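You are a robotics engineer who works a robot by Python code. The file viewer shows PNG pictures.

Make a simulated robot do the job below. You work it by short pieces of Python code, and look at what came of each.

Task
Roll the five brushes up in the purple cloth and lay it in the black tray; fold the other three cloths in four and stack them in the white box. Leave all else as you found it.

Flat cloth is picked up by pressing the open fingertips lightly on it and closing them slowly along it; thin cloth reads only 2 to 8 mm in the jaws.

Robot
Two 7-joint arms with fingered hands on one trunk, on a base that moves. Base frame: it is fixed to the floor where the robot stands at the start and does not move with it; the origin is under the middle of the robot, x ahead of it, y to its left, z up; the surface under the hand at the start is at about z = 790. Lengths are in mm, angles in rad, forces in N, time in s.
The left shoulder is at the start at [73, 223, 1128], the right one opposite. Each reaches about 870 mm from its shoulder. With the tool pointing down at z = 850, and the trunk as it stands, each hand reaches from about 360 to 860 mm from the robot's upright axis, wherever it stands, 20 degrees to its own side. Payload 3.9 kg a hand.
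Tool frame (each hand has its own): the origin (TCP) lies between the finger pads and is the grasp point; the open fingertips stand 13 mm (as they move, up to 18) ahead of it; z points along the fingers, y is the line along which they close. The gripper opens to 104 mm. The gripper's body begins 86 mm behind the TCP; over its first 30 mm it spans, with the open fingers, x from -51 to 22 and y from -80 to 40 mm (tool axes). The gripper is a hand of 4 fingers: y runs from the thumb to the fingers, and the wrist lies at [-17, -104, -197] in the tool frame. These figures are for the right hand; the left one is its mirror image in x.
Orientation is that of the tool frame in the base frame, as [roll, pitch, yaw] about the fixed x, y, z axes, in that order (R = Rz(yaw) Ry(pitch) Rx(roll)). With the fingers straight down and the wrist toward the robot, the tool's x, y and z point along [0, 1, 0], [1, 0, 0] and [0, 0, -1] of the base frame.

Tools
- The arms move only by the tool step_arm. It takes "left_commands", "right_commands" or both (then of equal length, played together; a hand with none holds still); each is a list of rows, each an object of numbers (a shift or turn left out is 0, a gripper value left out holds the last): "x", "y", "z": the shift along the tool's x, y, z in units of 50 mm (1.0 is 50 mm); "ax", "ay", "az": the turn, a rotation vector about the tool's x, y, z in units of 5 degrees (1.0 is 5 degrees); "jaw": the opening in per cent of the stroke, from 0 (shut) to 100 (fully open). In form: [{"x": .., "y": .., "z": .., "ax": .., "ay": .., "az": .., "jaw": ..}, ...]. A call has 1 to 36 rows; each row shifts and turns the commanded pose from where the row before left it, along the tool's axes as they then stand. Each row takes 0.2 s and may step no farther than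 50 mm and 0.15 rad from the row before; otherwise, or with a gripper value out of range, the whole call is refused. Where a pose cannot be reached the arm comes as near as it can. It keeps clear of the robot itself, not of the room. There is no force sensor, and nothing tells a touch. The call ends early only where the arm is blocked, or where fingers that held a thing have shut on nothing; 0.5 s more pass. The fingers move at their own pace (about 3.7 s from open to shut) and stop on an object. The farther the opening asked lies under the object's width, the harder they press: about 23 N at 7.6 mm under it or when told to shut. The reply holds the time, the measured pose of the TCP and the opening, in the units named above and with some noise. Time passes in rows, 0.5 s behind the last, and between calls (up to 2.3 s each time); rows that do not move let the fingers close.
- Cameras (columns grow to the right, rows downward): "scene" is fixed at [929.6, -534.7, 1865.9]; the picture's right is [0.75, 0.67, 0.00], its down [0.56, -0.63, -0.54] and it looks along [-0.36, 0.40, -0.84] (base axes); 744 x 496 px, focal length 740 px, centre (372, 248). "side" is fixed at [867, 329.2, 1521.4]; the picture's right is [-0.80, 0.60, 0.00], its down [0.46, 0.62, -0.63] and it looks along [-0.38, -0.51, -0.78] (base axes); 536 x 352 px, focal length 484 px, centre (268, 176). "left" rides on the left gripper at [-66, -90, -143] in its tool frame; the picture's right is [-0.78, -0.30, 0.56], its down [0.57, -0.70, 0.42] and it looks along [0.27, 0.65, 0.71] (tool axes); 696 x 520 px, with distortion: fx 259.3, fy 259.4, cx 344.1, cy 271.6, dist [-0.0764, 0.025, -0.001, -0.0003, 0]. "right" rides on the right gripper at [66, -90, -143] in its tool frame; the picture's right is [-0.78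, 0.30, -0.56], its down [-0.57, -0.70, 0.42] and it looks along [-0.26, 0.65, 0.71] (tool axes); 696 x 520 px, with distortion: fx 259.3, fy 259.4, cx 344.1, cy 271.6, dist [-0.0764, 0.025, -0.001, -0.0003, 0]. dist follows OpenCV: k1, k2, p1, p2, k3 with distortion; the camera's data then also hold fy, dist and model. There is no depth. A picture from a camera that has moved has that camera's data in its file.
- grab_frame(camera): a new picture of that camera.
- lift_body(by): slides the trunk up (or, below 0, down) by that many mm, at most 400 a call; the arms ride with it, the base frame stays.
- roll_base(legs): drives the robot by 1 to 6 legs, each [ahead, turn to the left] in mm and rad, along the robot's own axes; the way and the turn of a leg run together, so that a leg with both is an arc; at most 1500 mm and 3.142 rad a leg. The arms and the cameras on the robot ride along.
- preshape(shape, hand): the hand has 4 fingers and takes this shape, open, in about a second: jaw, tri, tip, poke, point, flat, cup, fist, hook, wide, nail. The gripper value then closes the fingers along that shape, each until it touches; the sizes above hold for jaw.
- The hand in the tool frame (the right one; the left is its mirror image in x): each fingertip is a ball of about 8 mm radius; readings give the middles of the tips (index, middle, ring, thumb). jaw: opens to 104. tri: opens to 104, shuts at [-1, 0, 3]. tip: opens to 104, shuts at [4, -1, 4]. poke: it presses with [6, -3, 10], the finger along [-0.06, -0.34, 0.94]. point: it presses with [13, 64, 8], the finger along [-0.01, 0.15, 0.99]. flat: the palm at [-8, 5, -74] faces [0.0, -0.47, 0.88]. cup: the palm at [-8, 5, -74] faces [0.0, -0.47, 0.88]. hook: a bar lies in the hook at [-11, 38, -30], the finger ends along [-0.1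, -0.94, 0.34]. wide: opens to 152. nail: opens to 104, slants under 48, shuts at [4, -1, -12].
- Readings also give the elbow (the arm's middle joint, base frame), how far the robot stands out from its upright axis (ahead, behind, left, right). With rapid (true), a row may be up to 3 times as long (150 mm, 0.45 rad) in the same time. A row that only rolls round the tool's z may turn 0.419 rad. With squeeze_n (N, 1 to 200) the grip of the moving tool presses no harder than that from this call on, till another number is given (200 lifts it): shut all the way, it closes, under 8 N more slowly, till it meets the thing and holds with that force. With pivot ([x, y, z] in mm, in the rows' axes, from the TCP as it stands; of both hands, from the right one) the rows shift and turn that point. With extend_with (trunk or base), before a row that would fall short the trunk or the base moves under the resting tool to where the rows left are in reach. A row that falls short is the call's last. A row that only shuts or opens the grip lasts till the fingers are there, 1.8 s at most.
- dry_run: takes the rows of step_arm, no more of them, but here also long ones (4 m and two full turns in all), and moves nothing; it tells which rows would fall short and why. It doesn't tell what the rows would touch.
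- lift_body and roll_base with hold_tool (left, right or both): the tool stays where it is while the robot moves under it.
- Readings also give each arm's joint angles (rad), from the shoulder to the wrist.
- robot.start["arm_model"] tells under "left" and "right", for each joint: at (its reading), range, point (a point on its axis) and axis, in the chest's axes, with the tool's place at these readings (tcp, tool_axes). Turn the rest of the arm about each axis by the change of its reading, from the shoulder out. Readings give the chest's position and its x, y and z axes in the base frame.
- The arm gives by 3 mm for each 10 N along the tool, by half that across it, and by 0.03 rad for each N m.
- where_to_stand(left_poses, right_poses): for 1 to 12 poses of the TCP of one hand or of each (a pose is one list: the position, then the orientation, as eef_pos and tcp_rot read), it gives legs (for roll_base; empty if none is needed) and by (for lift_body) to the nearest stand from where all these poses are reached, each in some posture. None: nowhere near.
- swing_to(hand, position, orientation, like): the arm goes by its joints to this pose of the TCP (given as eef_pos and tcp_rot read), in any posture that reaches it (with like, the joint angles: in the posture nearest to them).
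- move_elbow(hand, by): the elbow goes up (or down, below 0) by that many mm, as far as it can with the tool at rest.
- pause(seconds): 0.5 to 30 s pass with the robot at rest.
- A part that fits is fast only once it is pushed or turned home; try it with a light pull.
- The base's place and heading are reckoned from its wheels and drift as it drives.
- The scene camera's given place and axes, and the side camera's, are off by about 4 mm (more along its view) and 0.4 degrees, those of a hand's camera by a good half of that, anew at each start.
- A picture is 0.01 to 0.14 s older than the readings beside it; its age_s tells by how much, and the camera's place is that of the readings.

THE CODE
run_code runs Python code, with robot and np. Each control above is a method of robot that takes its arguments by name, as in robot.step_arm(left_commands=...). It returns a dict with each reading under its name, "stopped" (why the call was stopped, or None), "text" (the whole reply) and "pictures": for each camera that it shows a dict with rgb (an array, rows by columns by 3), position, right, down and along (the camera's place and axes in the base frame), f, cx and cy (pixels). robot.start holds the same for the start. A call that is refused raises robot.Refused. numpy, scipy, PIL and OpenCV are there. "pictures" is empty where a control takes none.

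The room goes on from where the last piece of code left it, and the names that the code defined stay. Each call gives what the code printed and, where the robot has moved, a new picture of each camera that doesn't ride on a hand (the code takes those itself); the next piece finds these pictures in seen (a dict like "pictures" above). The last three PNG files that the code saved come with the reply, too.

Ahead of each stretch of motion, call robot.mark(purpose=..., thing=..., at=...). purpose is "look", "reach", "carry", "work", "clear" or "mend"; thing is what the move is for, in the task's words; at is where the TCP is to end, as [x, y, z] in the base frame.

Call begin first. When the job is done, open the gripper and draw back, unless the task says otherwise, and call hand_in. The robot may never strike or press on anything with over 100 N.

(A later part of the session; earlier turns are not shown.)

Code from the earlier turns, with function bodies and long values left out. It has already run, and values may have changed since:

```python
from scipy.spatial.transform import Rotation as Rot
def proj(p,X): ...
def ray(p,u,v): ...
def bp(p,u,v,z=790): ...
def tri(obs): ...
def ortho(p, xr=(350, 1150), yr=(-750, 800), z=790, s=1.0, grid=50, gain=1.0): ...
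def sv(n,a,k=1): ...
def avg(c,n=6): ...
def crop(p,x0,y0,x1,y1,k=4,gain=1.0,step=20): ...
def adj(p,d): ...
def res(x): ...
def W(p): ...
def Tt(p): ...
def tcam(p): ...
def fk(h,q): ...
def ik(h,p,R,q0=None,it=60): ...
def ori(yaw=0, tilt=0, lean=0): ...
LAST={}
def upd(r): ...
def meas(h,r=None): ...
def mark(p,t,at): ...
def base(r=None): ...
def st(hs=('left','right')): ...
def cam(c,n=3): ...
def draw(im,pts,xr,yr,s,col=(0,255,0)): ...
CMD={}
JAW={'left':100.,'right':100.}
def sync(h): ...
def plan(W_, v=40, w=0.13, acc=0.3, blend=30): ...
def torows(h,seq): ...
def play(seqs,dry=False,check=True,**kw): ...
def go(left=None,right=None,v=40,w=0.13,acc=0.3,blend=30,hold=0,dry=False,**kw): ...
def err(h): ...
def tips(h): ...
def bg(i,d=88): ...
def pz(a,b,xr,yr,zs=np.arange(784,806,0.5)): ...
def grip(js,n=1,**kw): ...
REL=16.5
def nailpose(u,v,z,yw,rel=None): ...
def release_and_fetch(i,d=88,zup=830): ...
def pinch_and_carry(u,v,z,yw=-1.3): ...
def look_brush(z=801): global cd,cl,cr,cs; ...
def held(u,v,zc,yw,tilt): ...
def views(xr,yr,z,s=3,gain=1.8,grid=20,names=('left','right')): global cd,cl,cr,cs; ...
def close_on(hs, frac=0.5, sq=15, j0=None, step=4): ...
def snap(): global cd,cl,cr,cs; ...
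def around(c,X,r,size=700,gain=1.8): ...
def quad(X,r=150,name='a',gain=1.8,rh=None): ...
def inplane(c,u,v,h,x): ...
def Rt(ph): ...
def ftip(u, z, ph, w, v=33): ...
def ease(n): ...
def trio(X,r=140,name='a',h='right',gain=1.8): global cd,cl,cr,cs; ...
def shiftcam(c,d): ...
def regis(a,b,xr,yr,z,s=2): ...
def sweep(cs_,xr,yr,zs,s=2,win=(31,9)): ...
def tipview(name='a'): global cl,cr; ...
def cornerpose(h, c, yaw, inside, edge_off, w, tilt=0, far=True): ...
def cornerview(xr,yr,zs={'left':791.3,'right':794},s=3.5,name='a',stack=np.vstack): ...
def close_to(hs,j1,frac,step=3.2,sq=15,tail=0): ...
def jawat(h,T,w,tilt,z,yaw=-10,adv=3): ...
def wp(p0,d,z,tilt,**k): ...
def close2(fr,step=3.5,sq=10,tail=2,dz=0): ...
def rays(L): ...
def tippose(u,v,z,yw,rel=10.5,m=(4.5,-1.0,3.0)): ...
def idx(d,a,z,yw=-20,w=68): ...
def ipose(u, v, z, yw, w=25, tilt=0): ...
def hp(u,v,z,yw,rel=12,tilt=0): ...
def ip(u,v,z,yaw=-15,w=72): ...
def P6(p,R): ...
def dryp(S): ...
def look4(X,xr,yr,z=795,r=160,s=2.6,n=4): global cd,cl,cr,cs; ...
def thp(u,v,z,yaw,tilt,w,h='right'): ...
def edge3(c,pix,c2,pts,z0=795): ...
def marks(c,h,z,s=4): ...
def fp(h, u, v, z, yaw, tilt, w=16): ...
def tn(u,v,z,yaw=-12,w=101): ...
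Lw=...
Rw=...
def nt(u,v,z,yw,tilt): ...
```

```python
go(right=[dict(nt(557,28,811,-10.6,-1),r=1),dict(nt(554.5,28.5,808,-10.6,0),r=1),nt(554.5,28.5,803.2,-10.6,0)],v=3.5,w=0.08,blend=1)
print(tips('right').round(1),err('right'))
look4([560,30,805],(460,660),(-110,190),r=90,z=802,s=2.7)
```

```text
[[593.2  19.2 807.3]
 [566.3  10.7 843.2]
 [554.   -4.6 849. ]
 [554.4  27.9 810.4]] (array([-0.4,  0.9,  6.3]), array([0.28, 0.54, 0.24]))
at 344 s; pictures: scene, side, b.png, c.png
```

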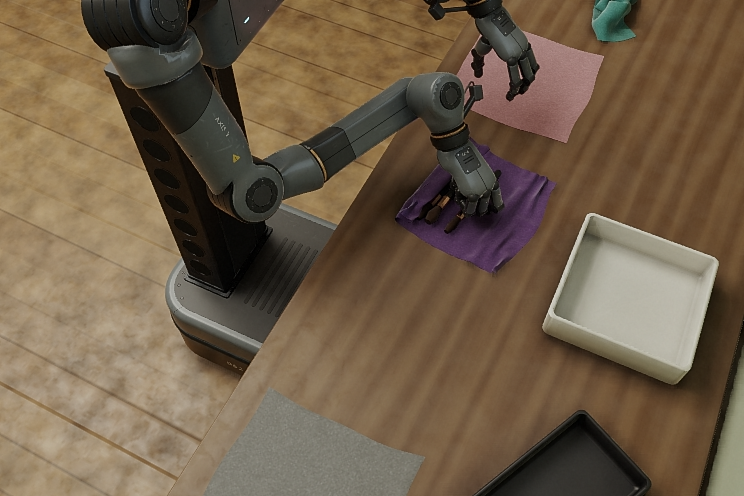

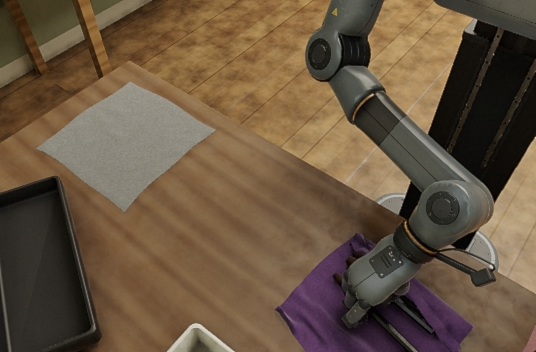

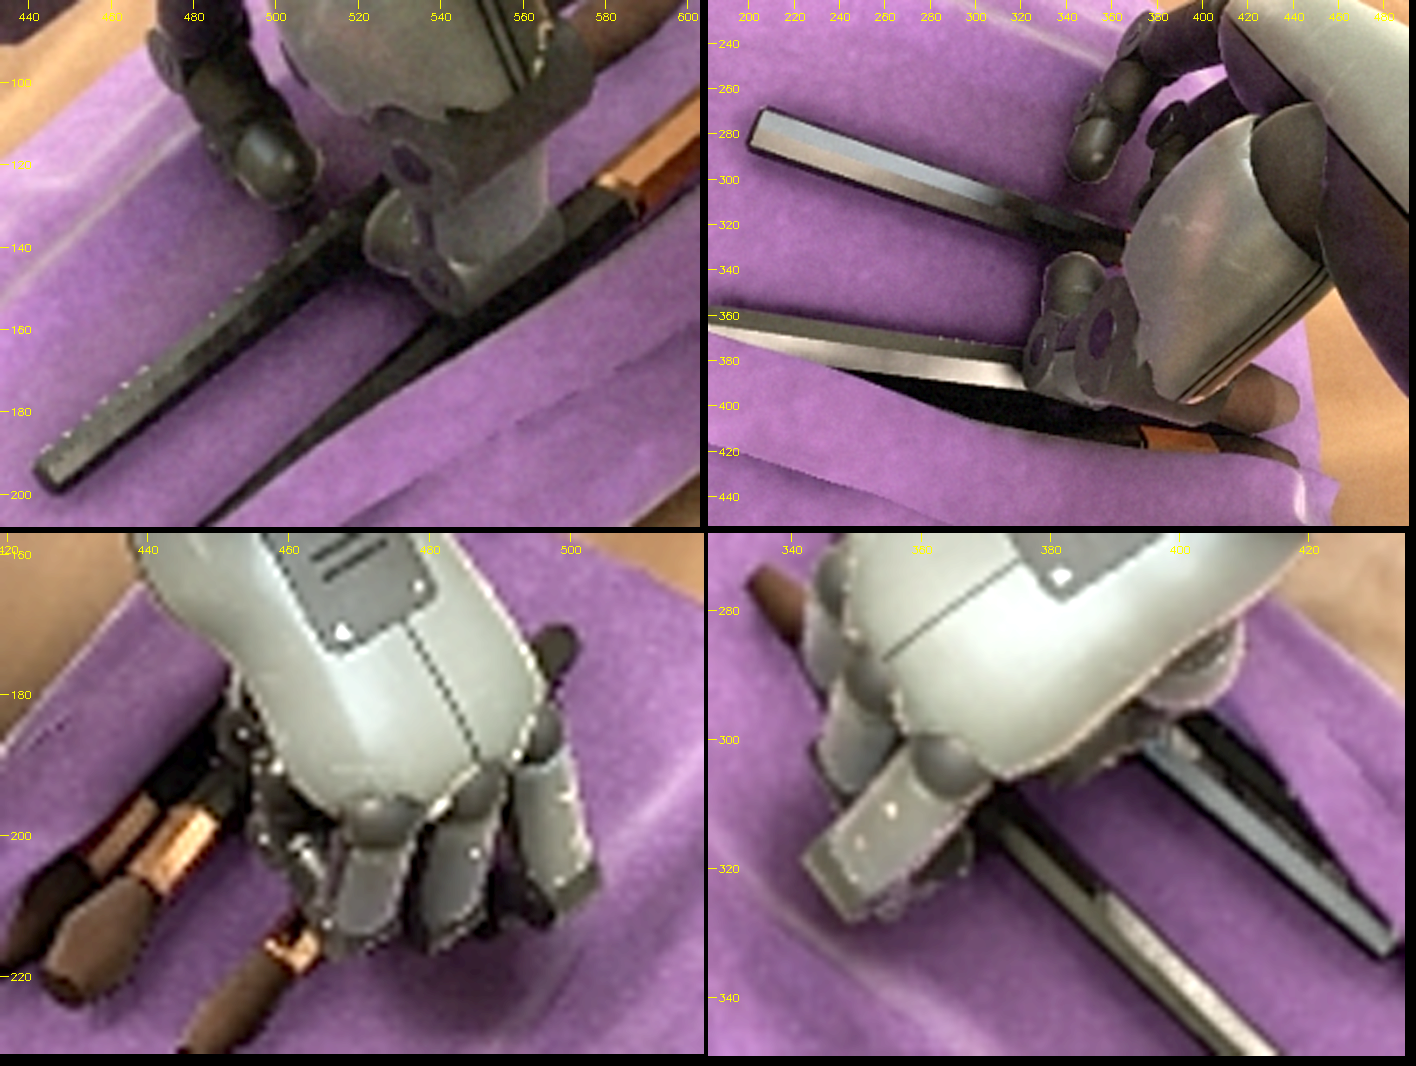

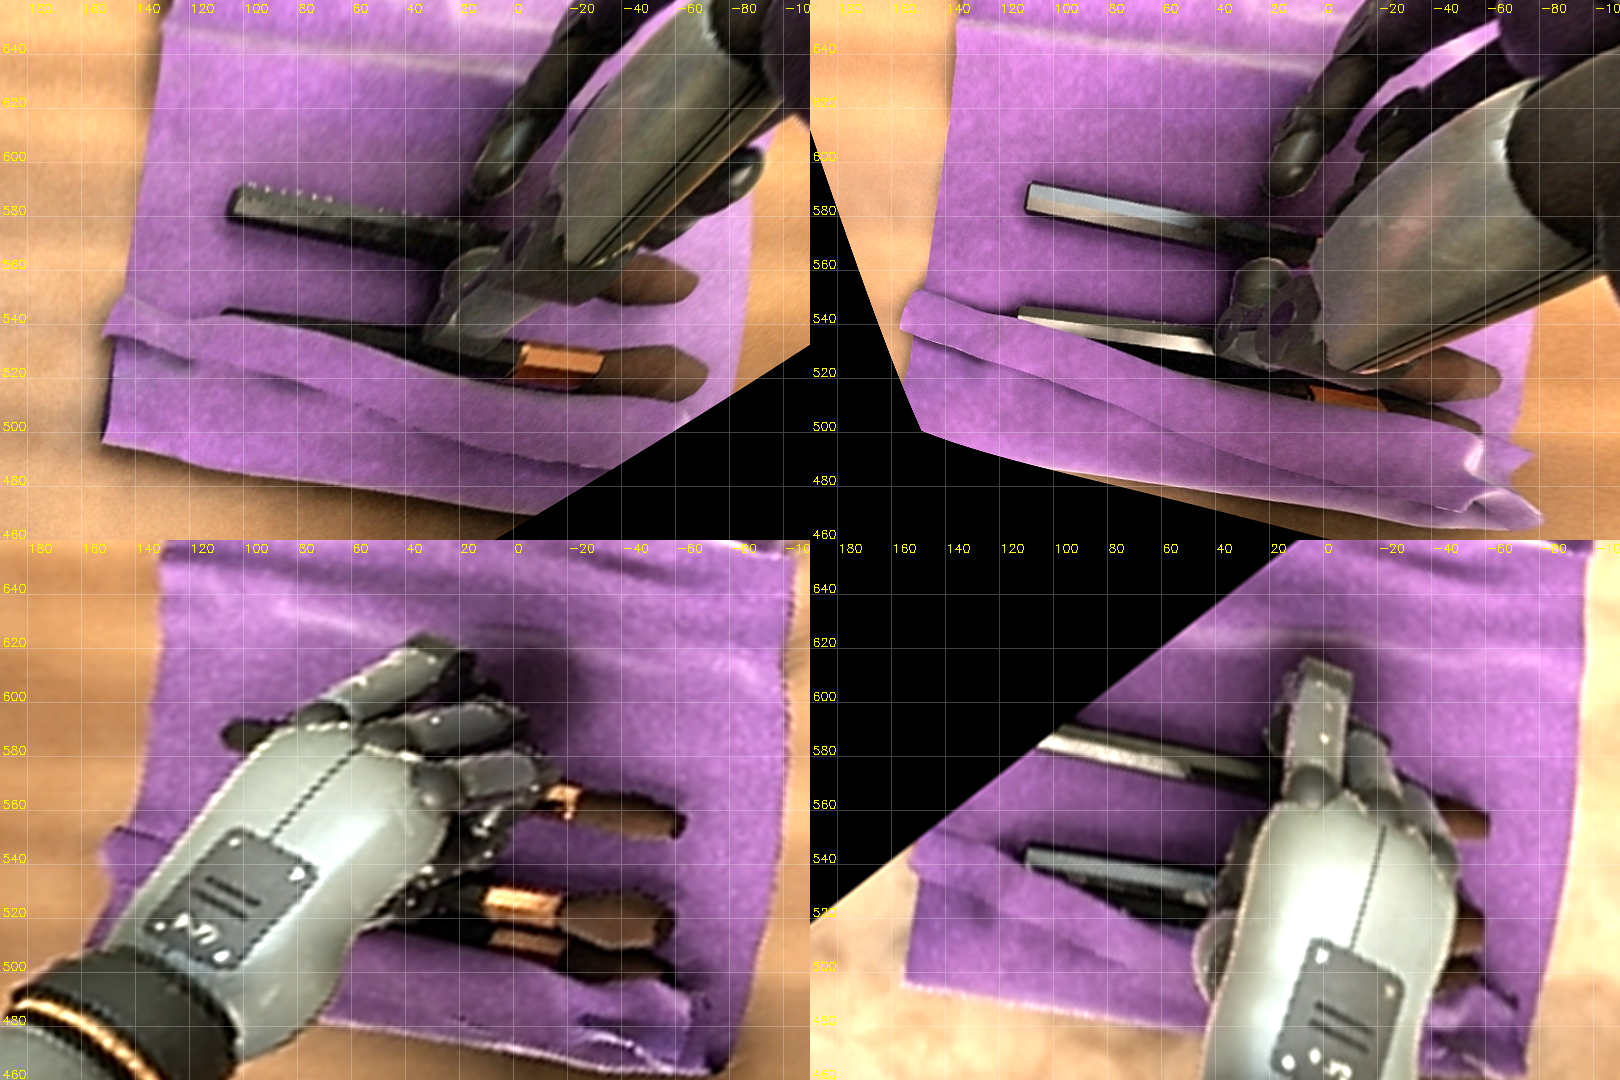

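```python
go(right=[dict(nt(554.5,28.5,812.5,-10.6,-3),r=1),dict(nt(559,28,811.5,-10.6,-6),r=1,v=3),dict(nt(569,26,810.5,-10.6,-6),r=1,v=3),dict(nt(566,26.5,808,-10.6,-3),r=1),nt(566,26.5,803.4,-10.6,0)],v=4,w=0.08,blend=1)
print(tips('right').round(1),err('right'))
look4([570,30,805],(460,660),(-110,190),r=90,z=802,s=2.7)
```

```text
[[604.7  15.6 802.3]
 [577.3   7.3 837.8]
 [564.9  -8.  843.4]
 [567.2  26.1 804.6]] (array([-0.3, -0.6,  0.8]), array([ 0.24, -0.16,  0.01]))
at 346 s; pictures: scene, side, b.png, c.png
```

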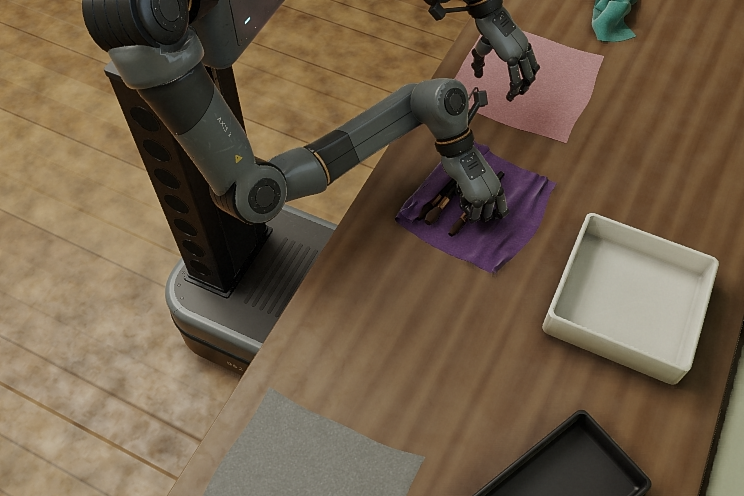

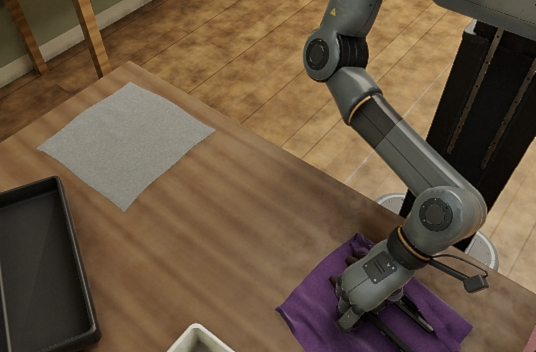

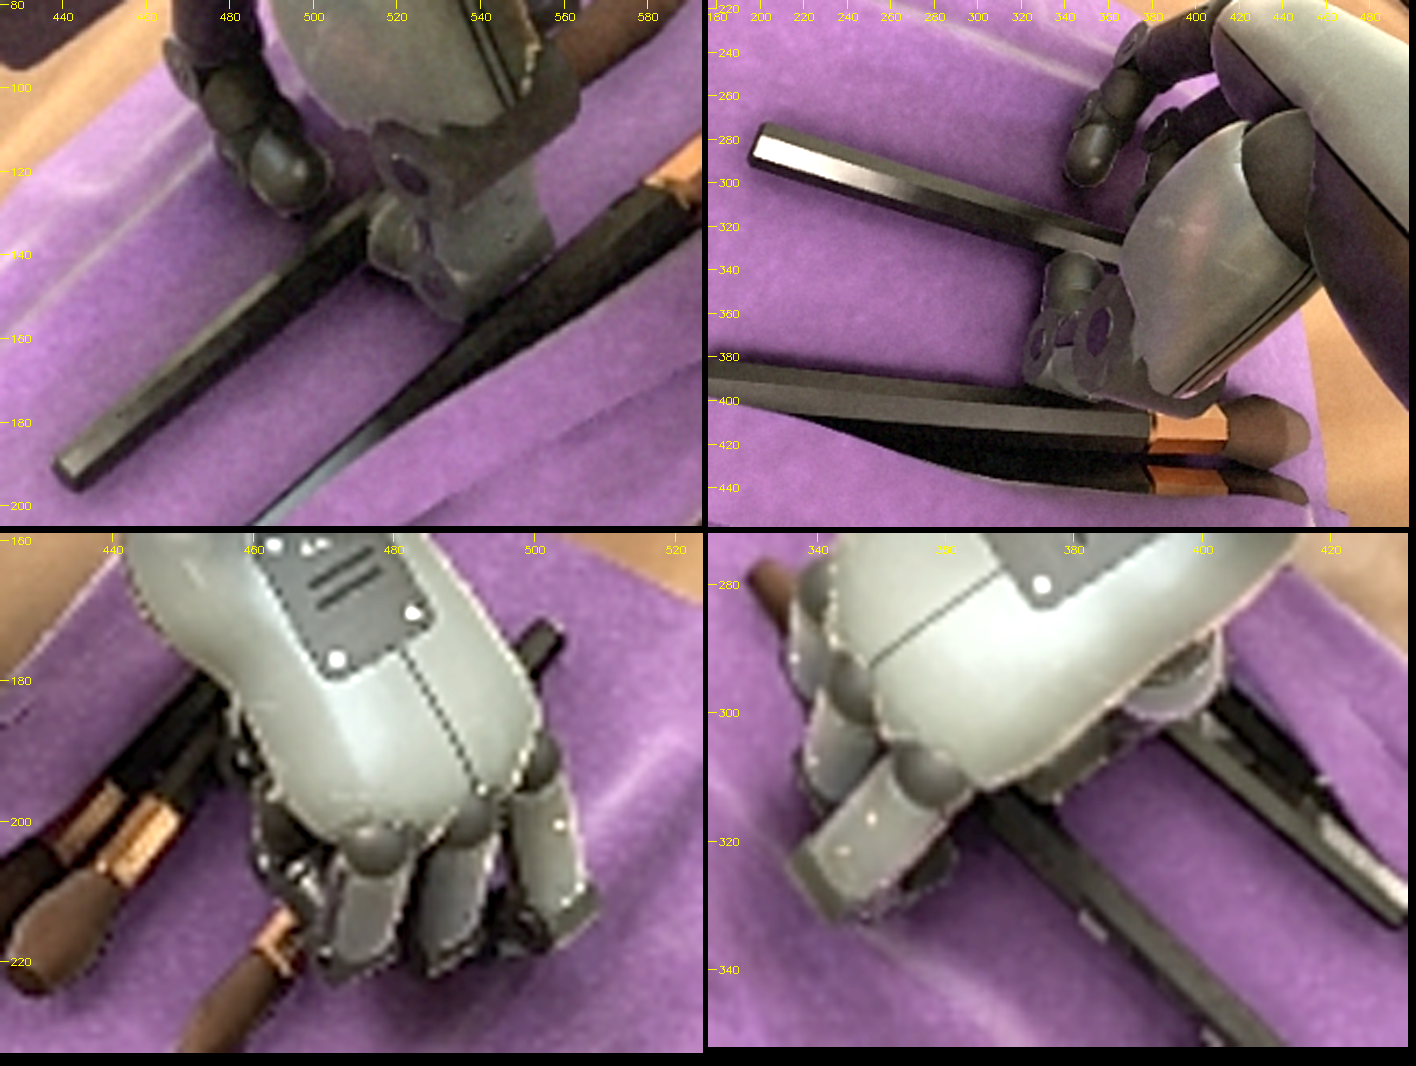

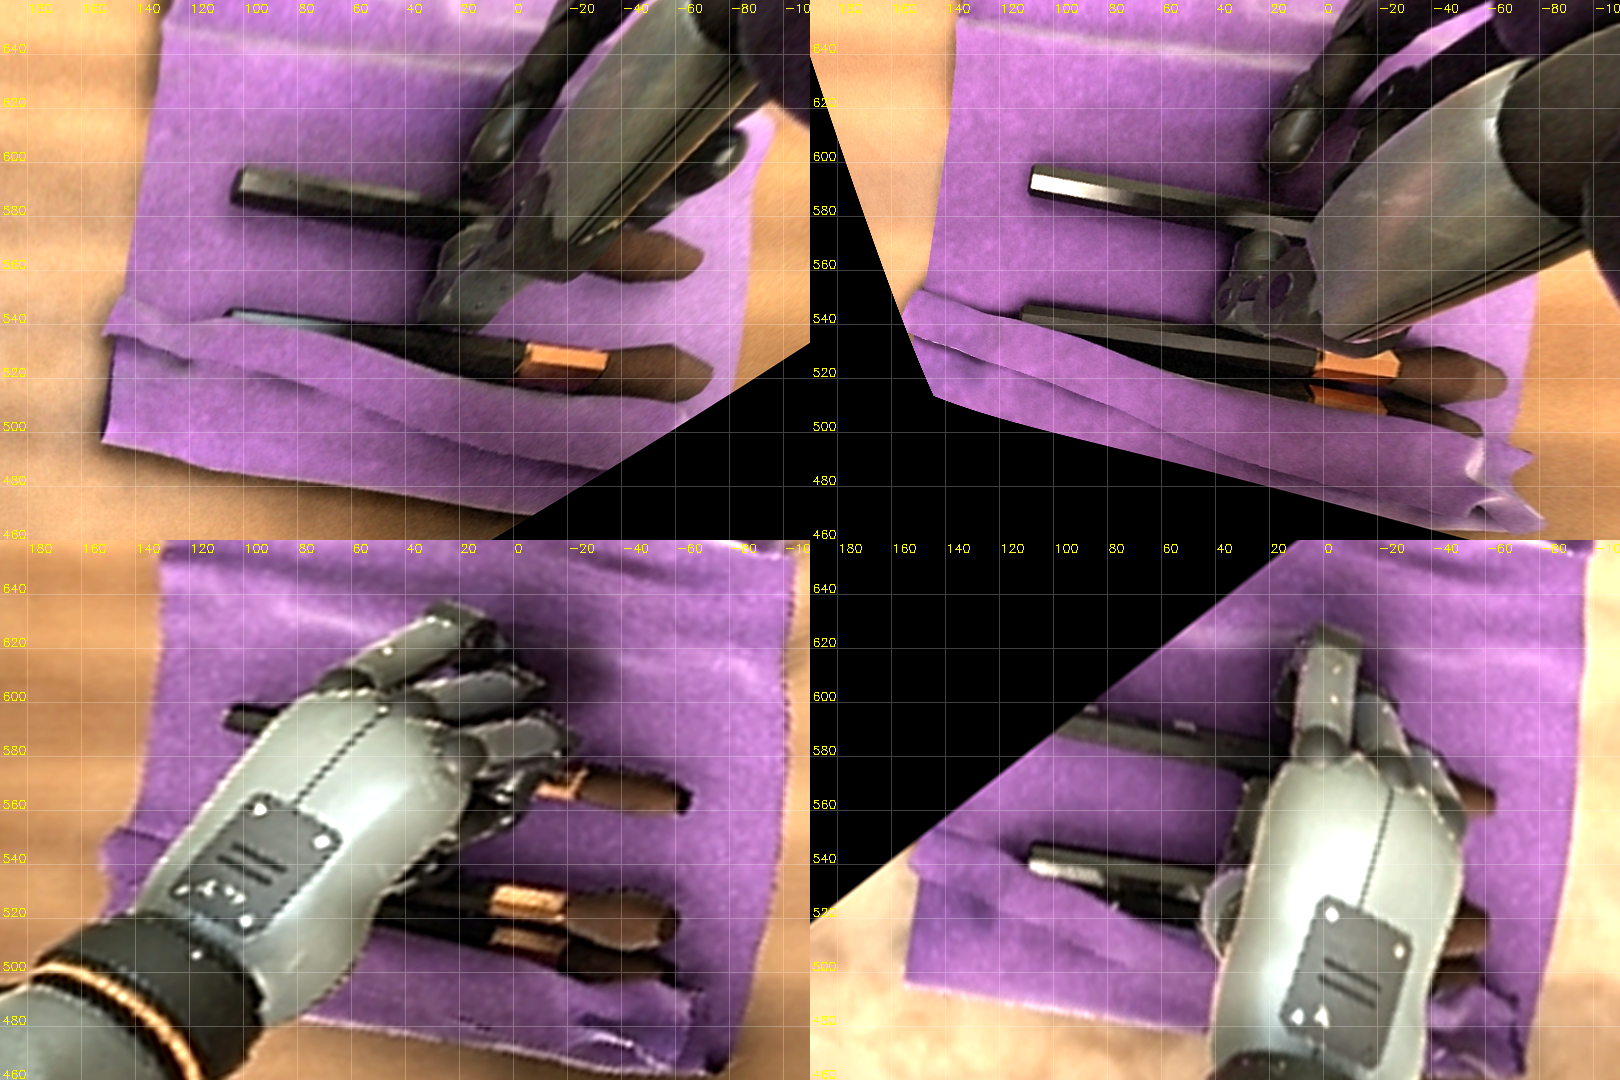

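```python
grip({'right':0},1,squeeze_n=5); print('w',LAST['right_grip_width'])
p,R=CMD['right']
mark('mend','the five brushes',nailpose(560,-30,838,0)['p'])
go(right=[dict(p=[p[0],p[1],826],v=8,r=12),nailpose(570,-40,838,5)],left=[dict(p=[522,240,863],v=8,r=12),dict(fp('left',572,140,832,-20,4,62))],v=24,blend=15)
mark('mend','the purple cloth',fp('left',527,131,804,-20,4,62)['p'])
go(left=[dict(fp('left',570,128,803,-20,4,62),r=4),dict(fp('left',550,130,803.5,-20,4,62),v=7),dict(fp('left',524,133,808,-20,4,62),v=7)],v=12,blend=5)
st(); print(tips('left').round(1),err('left'))
look4([520,90,808],(440,640),(-110,190),r=110,z=805,s=2.7)
```

```text
w 6.2
left [486.2 144.7 809.8] rot [ -0.2  -4.1 -20. ] w 61.6 jaw q [-0.44  0.42 -0.51  2.2   0.02 -0.91  0.2 ]
right [571.4 -44.8 838.6] rot [  0.1  -0.1 -11.4] w 5.7 nail q [ 0.34  0.48 -1.07  1.91 -0.12 -1.5   1.42]
t 353.1 base [ 9.8361e+01 -1.2601e+01  1.9000e-02] chest z 1258.1 stopped None
[[519.9 122.3 808.6]
 [527.2 141.6 808.1]
 [533.9 162.9 812.7]
 [448.8 157.5 803.6]] (array([-0.6, -0.7,  0.3]), array([-0.25, -0.02, -0.04]))
at 353 s; pictures: scene, side, b.png, c.png
```

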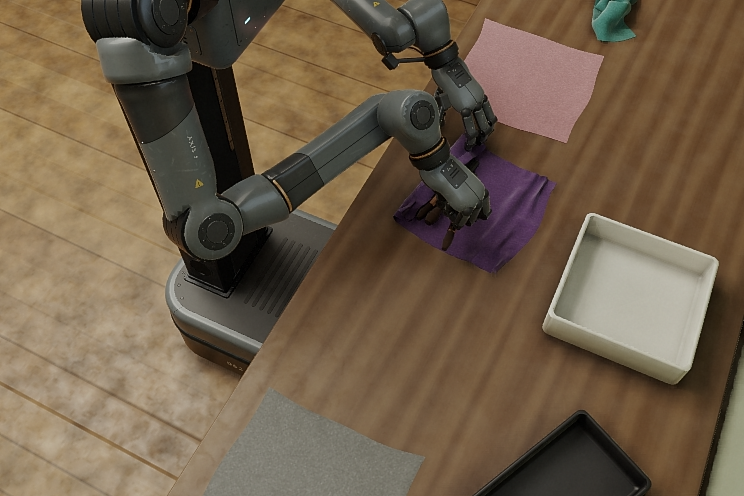

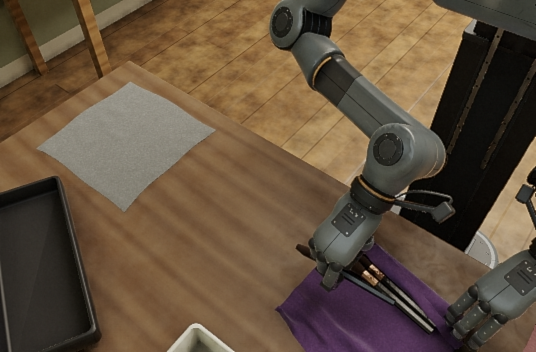

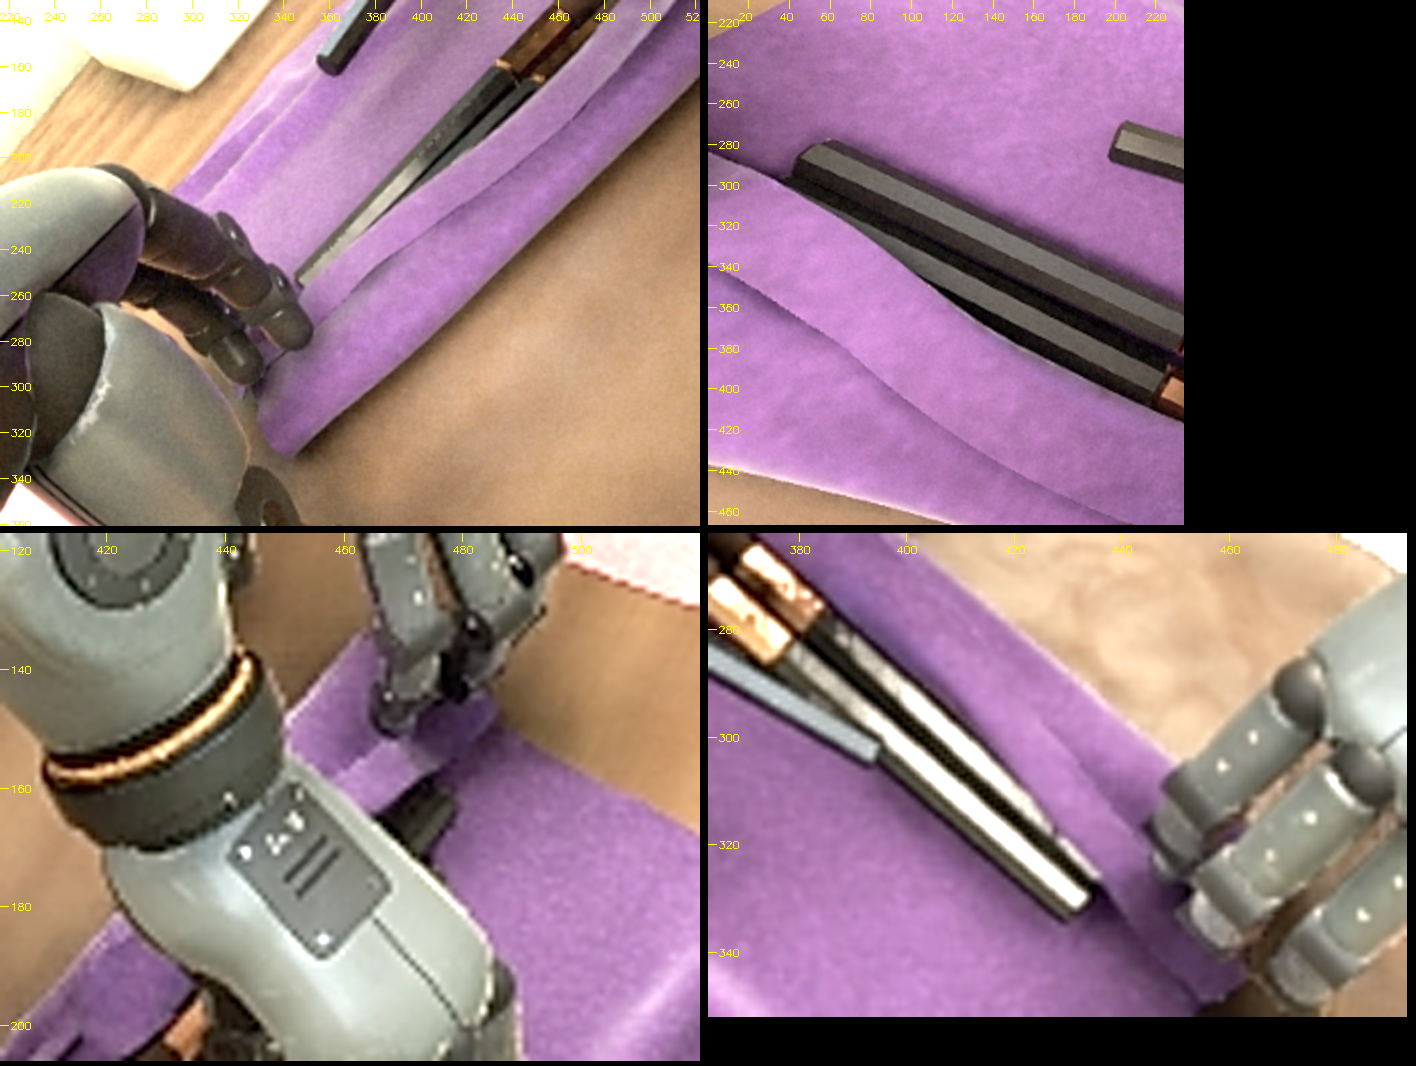

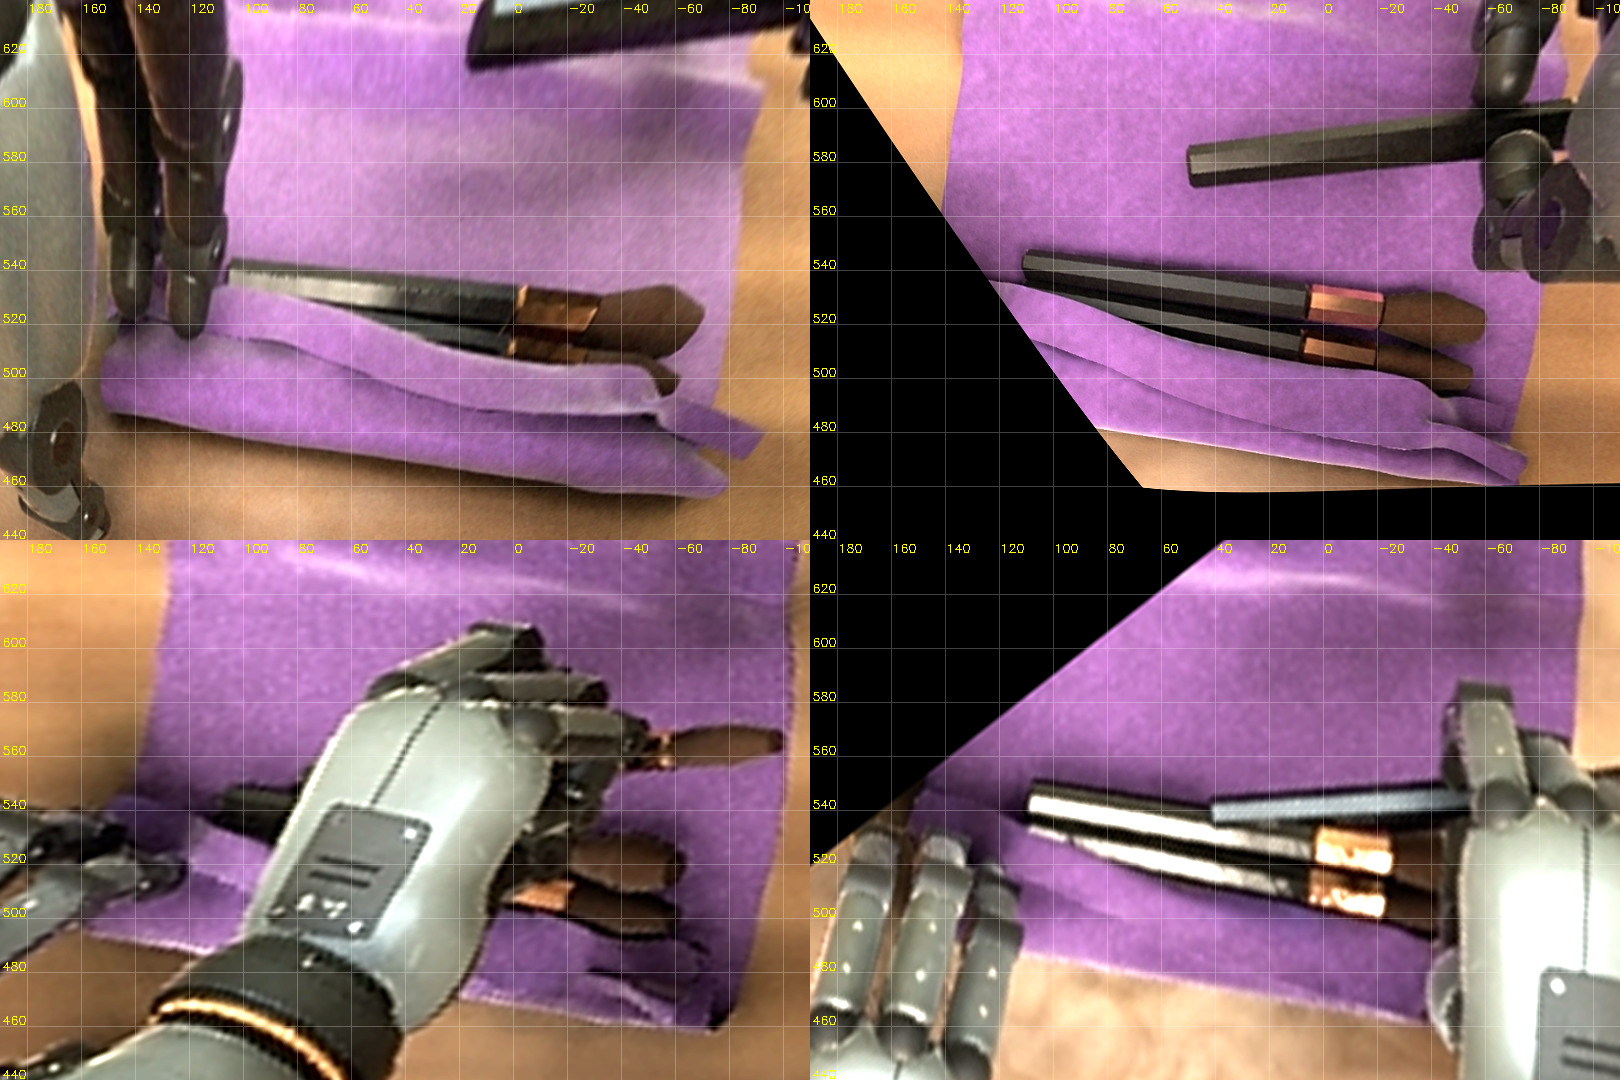

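```python
go(left=[dict(fp('left',536,146,812,-20,4,62),r=3),dict(fp('left',539,146,803.2,-20,4,62),r=2,v=4),dict(fp('left',510,150,803.0,-20,4,62),v=5)],v=8,blend=3)
st(['left']); print(tips('left').round(1),err('left'))
look4([520,90,808],(440,640),(-110,190),r=110,z=808,s=2.7)
```

```text
left [472.3 162.2 805. ] rot [ -0.2  -4.  -20. ] w 61.6 jaw q [-0.49  0.46 -0.48  2.22  0.06 -0.86  0.18]
t 356.2 base [ 9.8361e+01 -1.2601e+01  1.9000e-02] chest z 1258.1 stopped None
[[506.  139.8 803.8]
 [513.4 159.1 803.2]
 [520.  180.4 807.9]
 [434.9 175.  798.8]] (array([-0.5, -0.3,  0.5]), array([-0.21,  0.09, -0.04]))
at 356 s; pictures: scene, side, b.png, c.png
```

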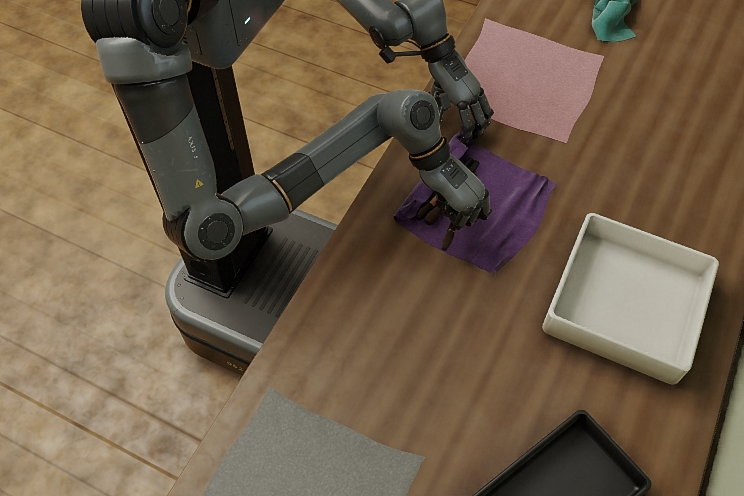

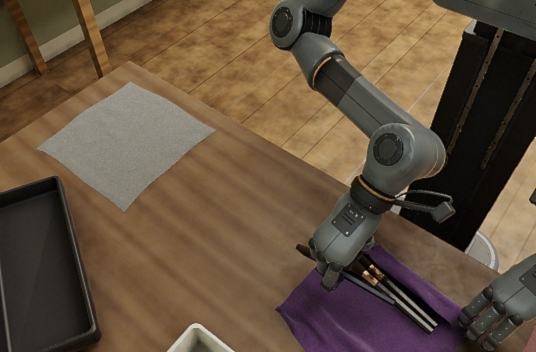

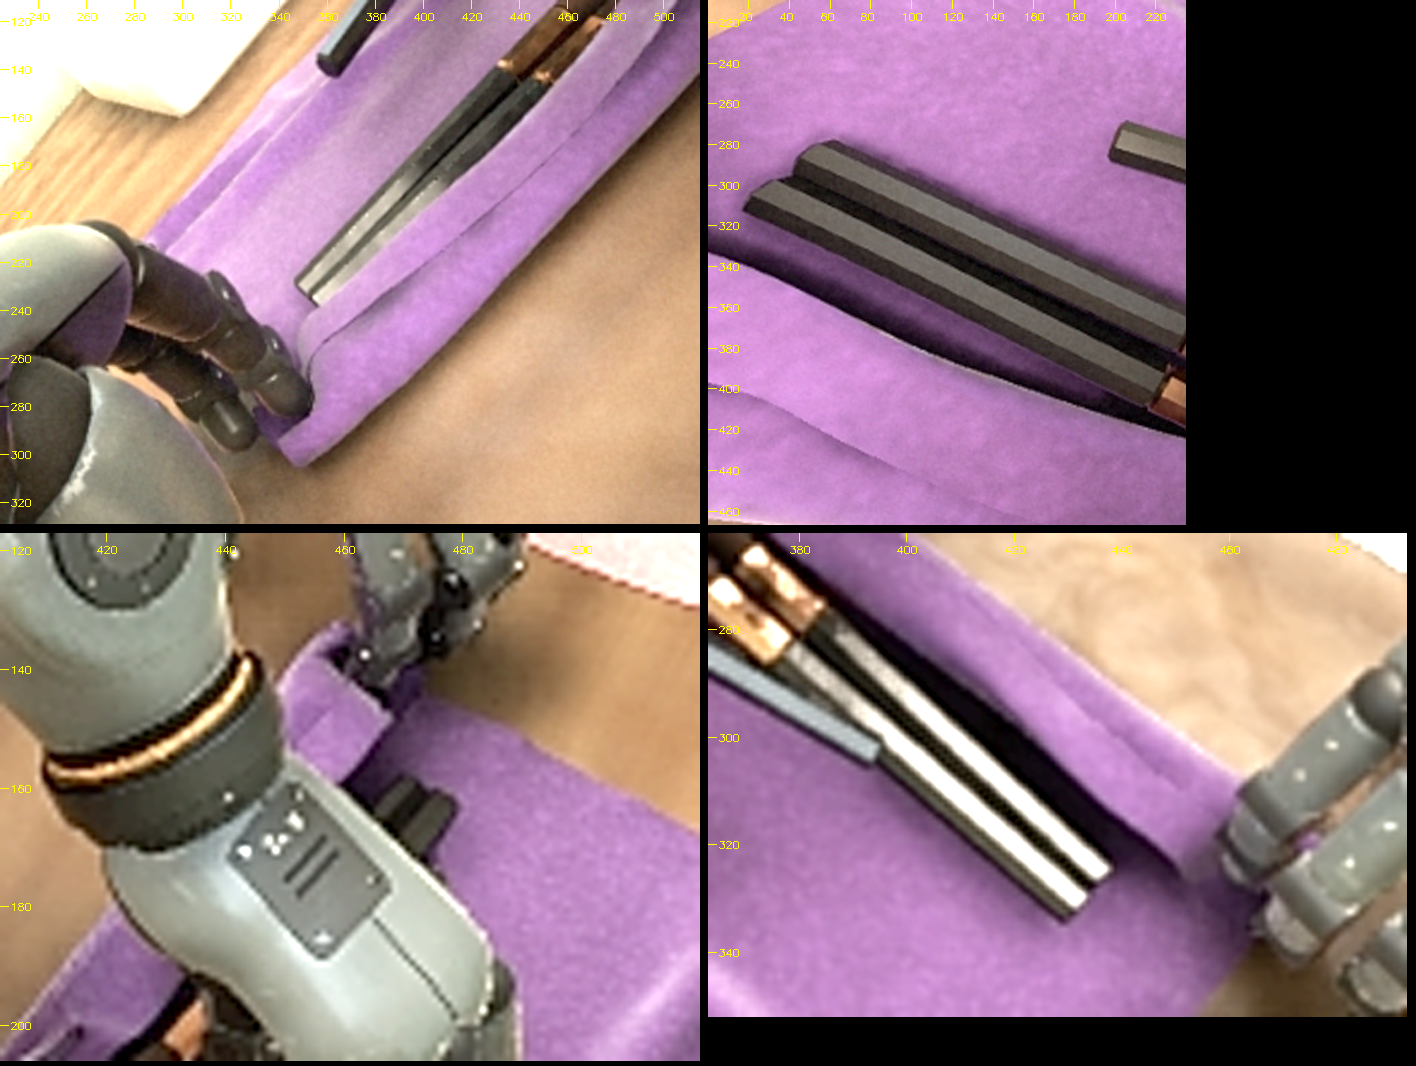

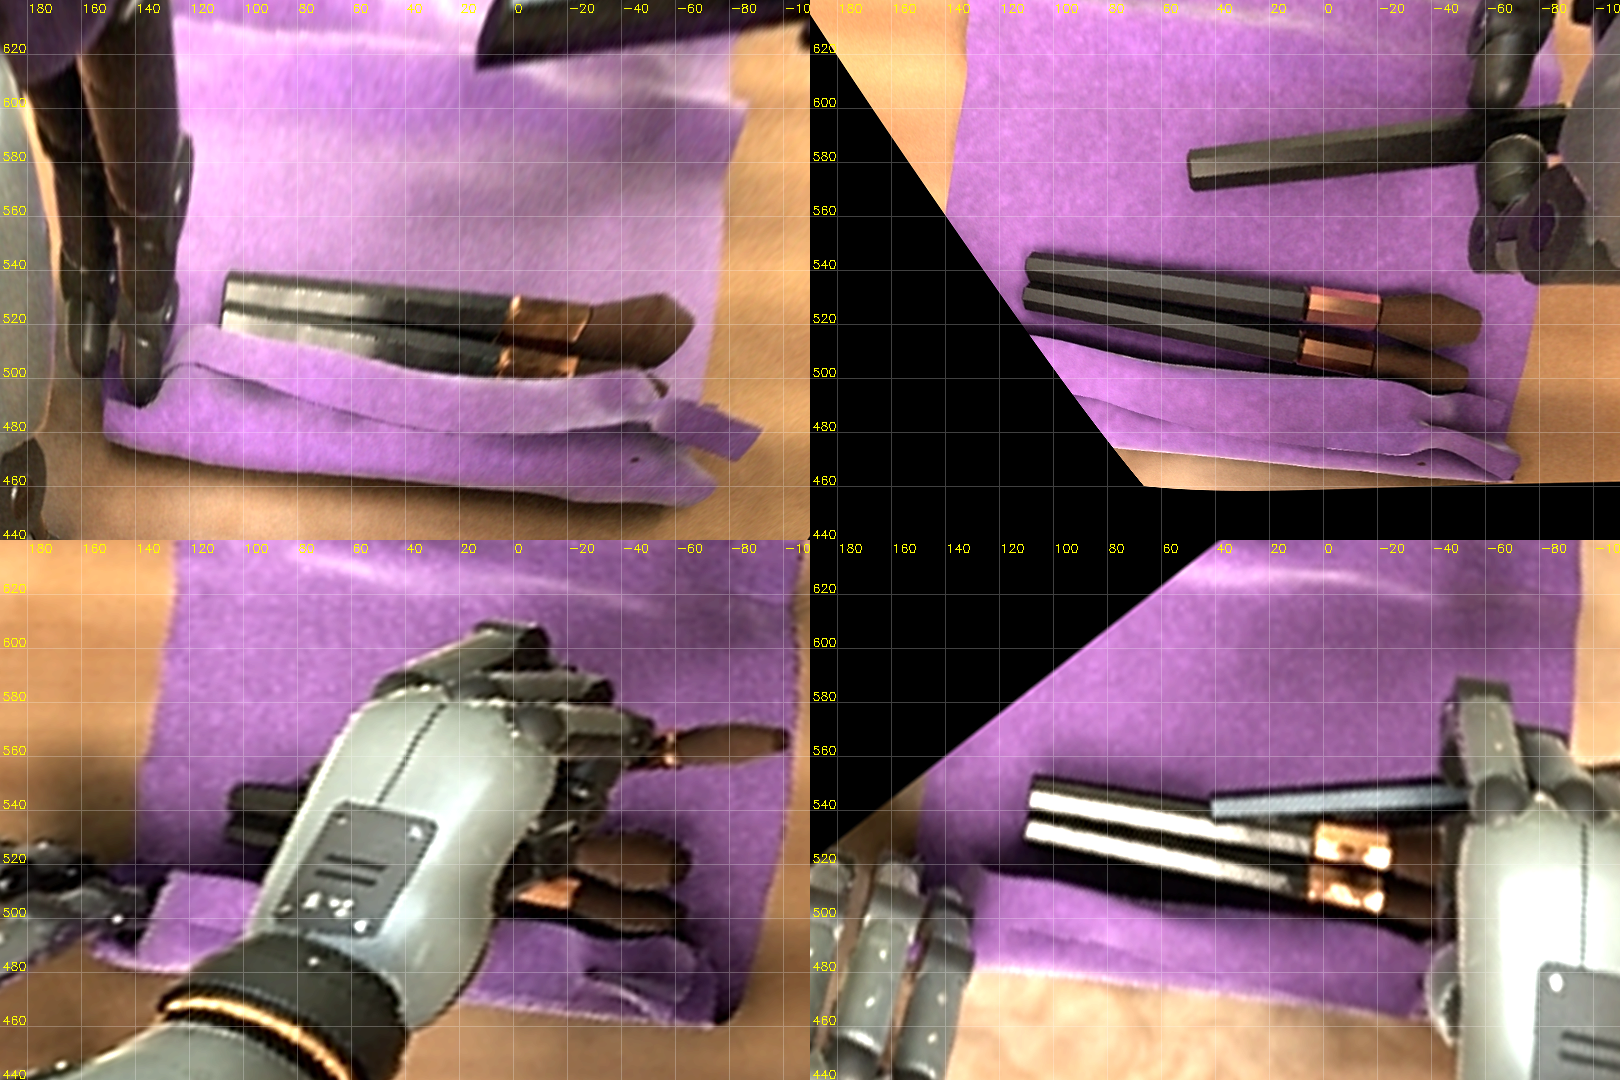

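```python
go(left=[dict(fp('left',485,151,802,-20,2,62),v=6),dict(fp('left',452,152,801,-20,1,62),v=7)],v=8,blend=5)
st(['left']); print(tips('left').round(1),err('left'))
look4([480,50,808],(400,600),(-110,190),r=140,z=805,s=2.7)
```

```text
left [414.8 163.6 804.4] rot [  0.   -0.9 -20. ] w 61.6 jaw q [-0.66  0.49 -0.51  2.32 -0.02 -0.86  0.18]
t 358.5 base [ 9.8361e+01 -1.2601e+01  1.9000e-02] chest z 1258.1 stopped None
[[448.3 141.3 801. ]
 [455.7 160.6 800.5]
 [462.6 181.8 805.3]
 [377.1 176.5 800.4]] (array([-0.2, -0.8, -0.1]), array([0.04, 0.1 , 0.01]))
at 359 s; pictures: scene, side, b.png, c.png
```

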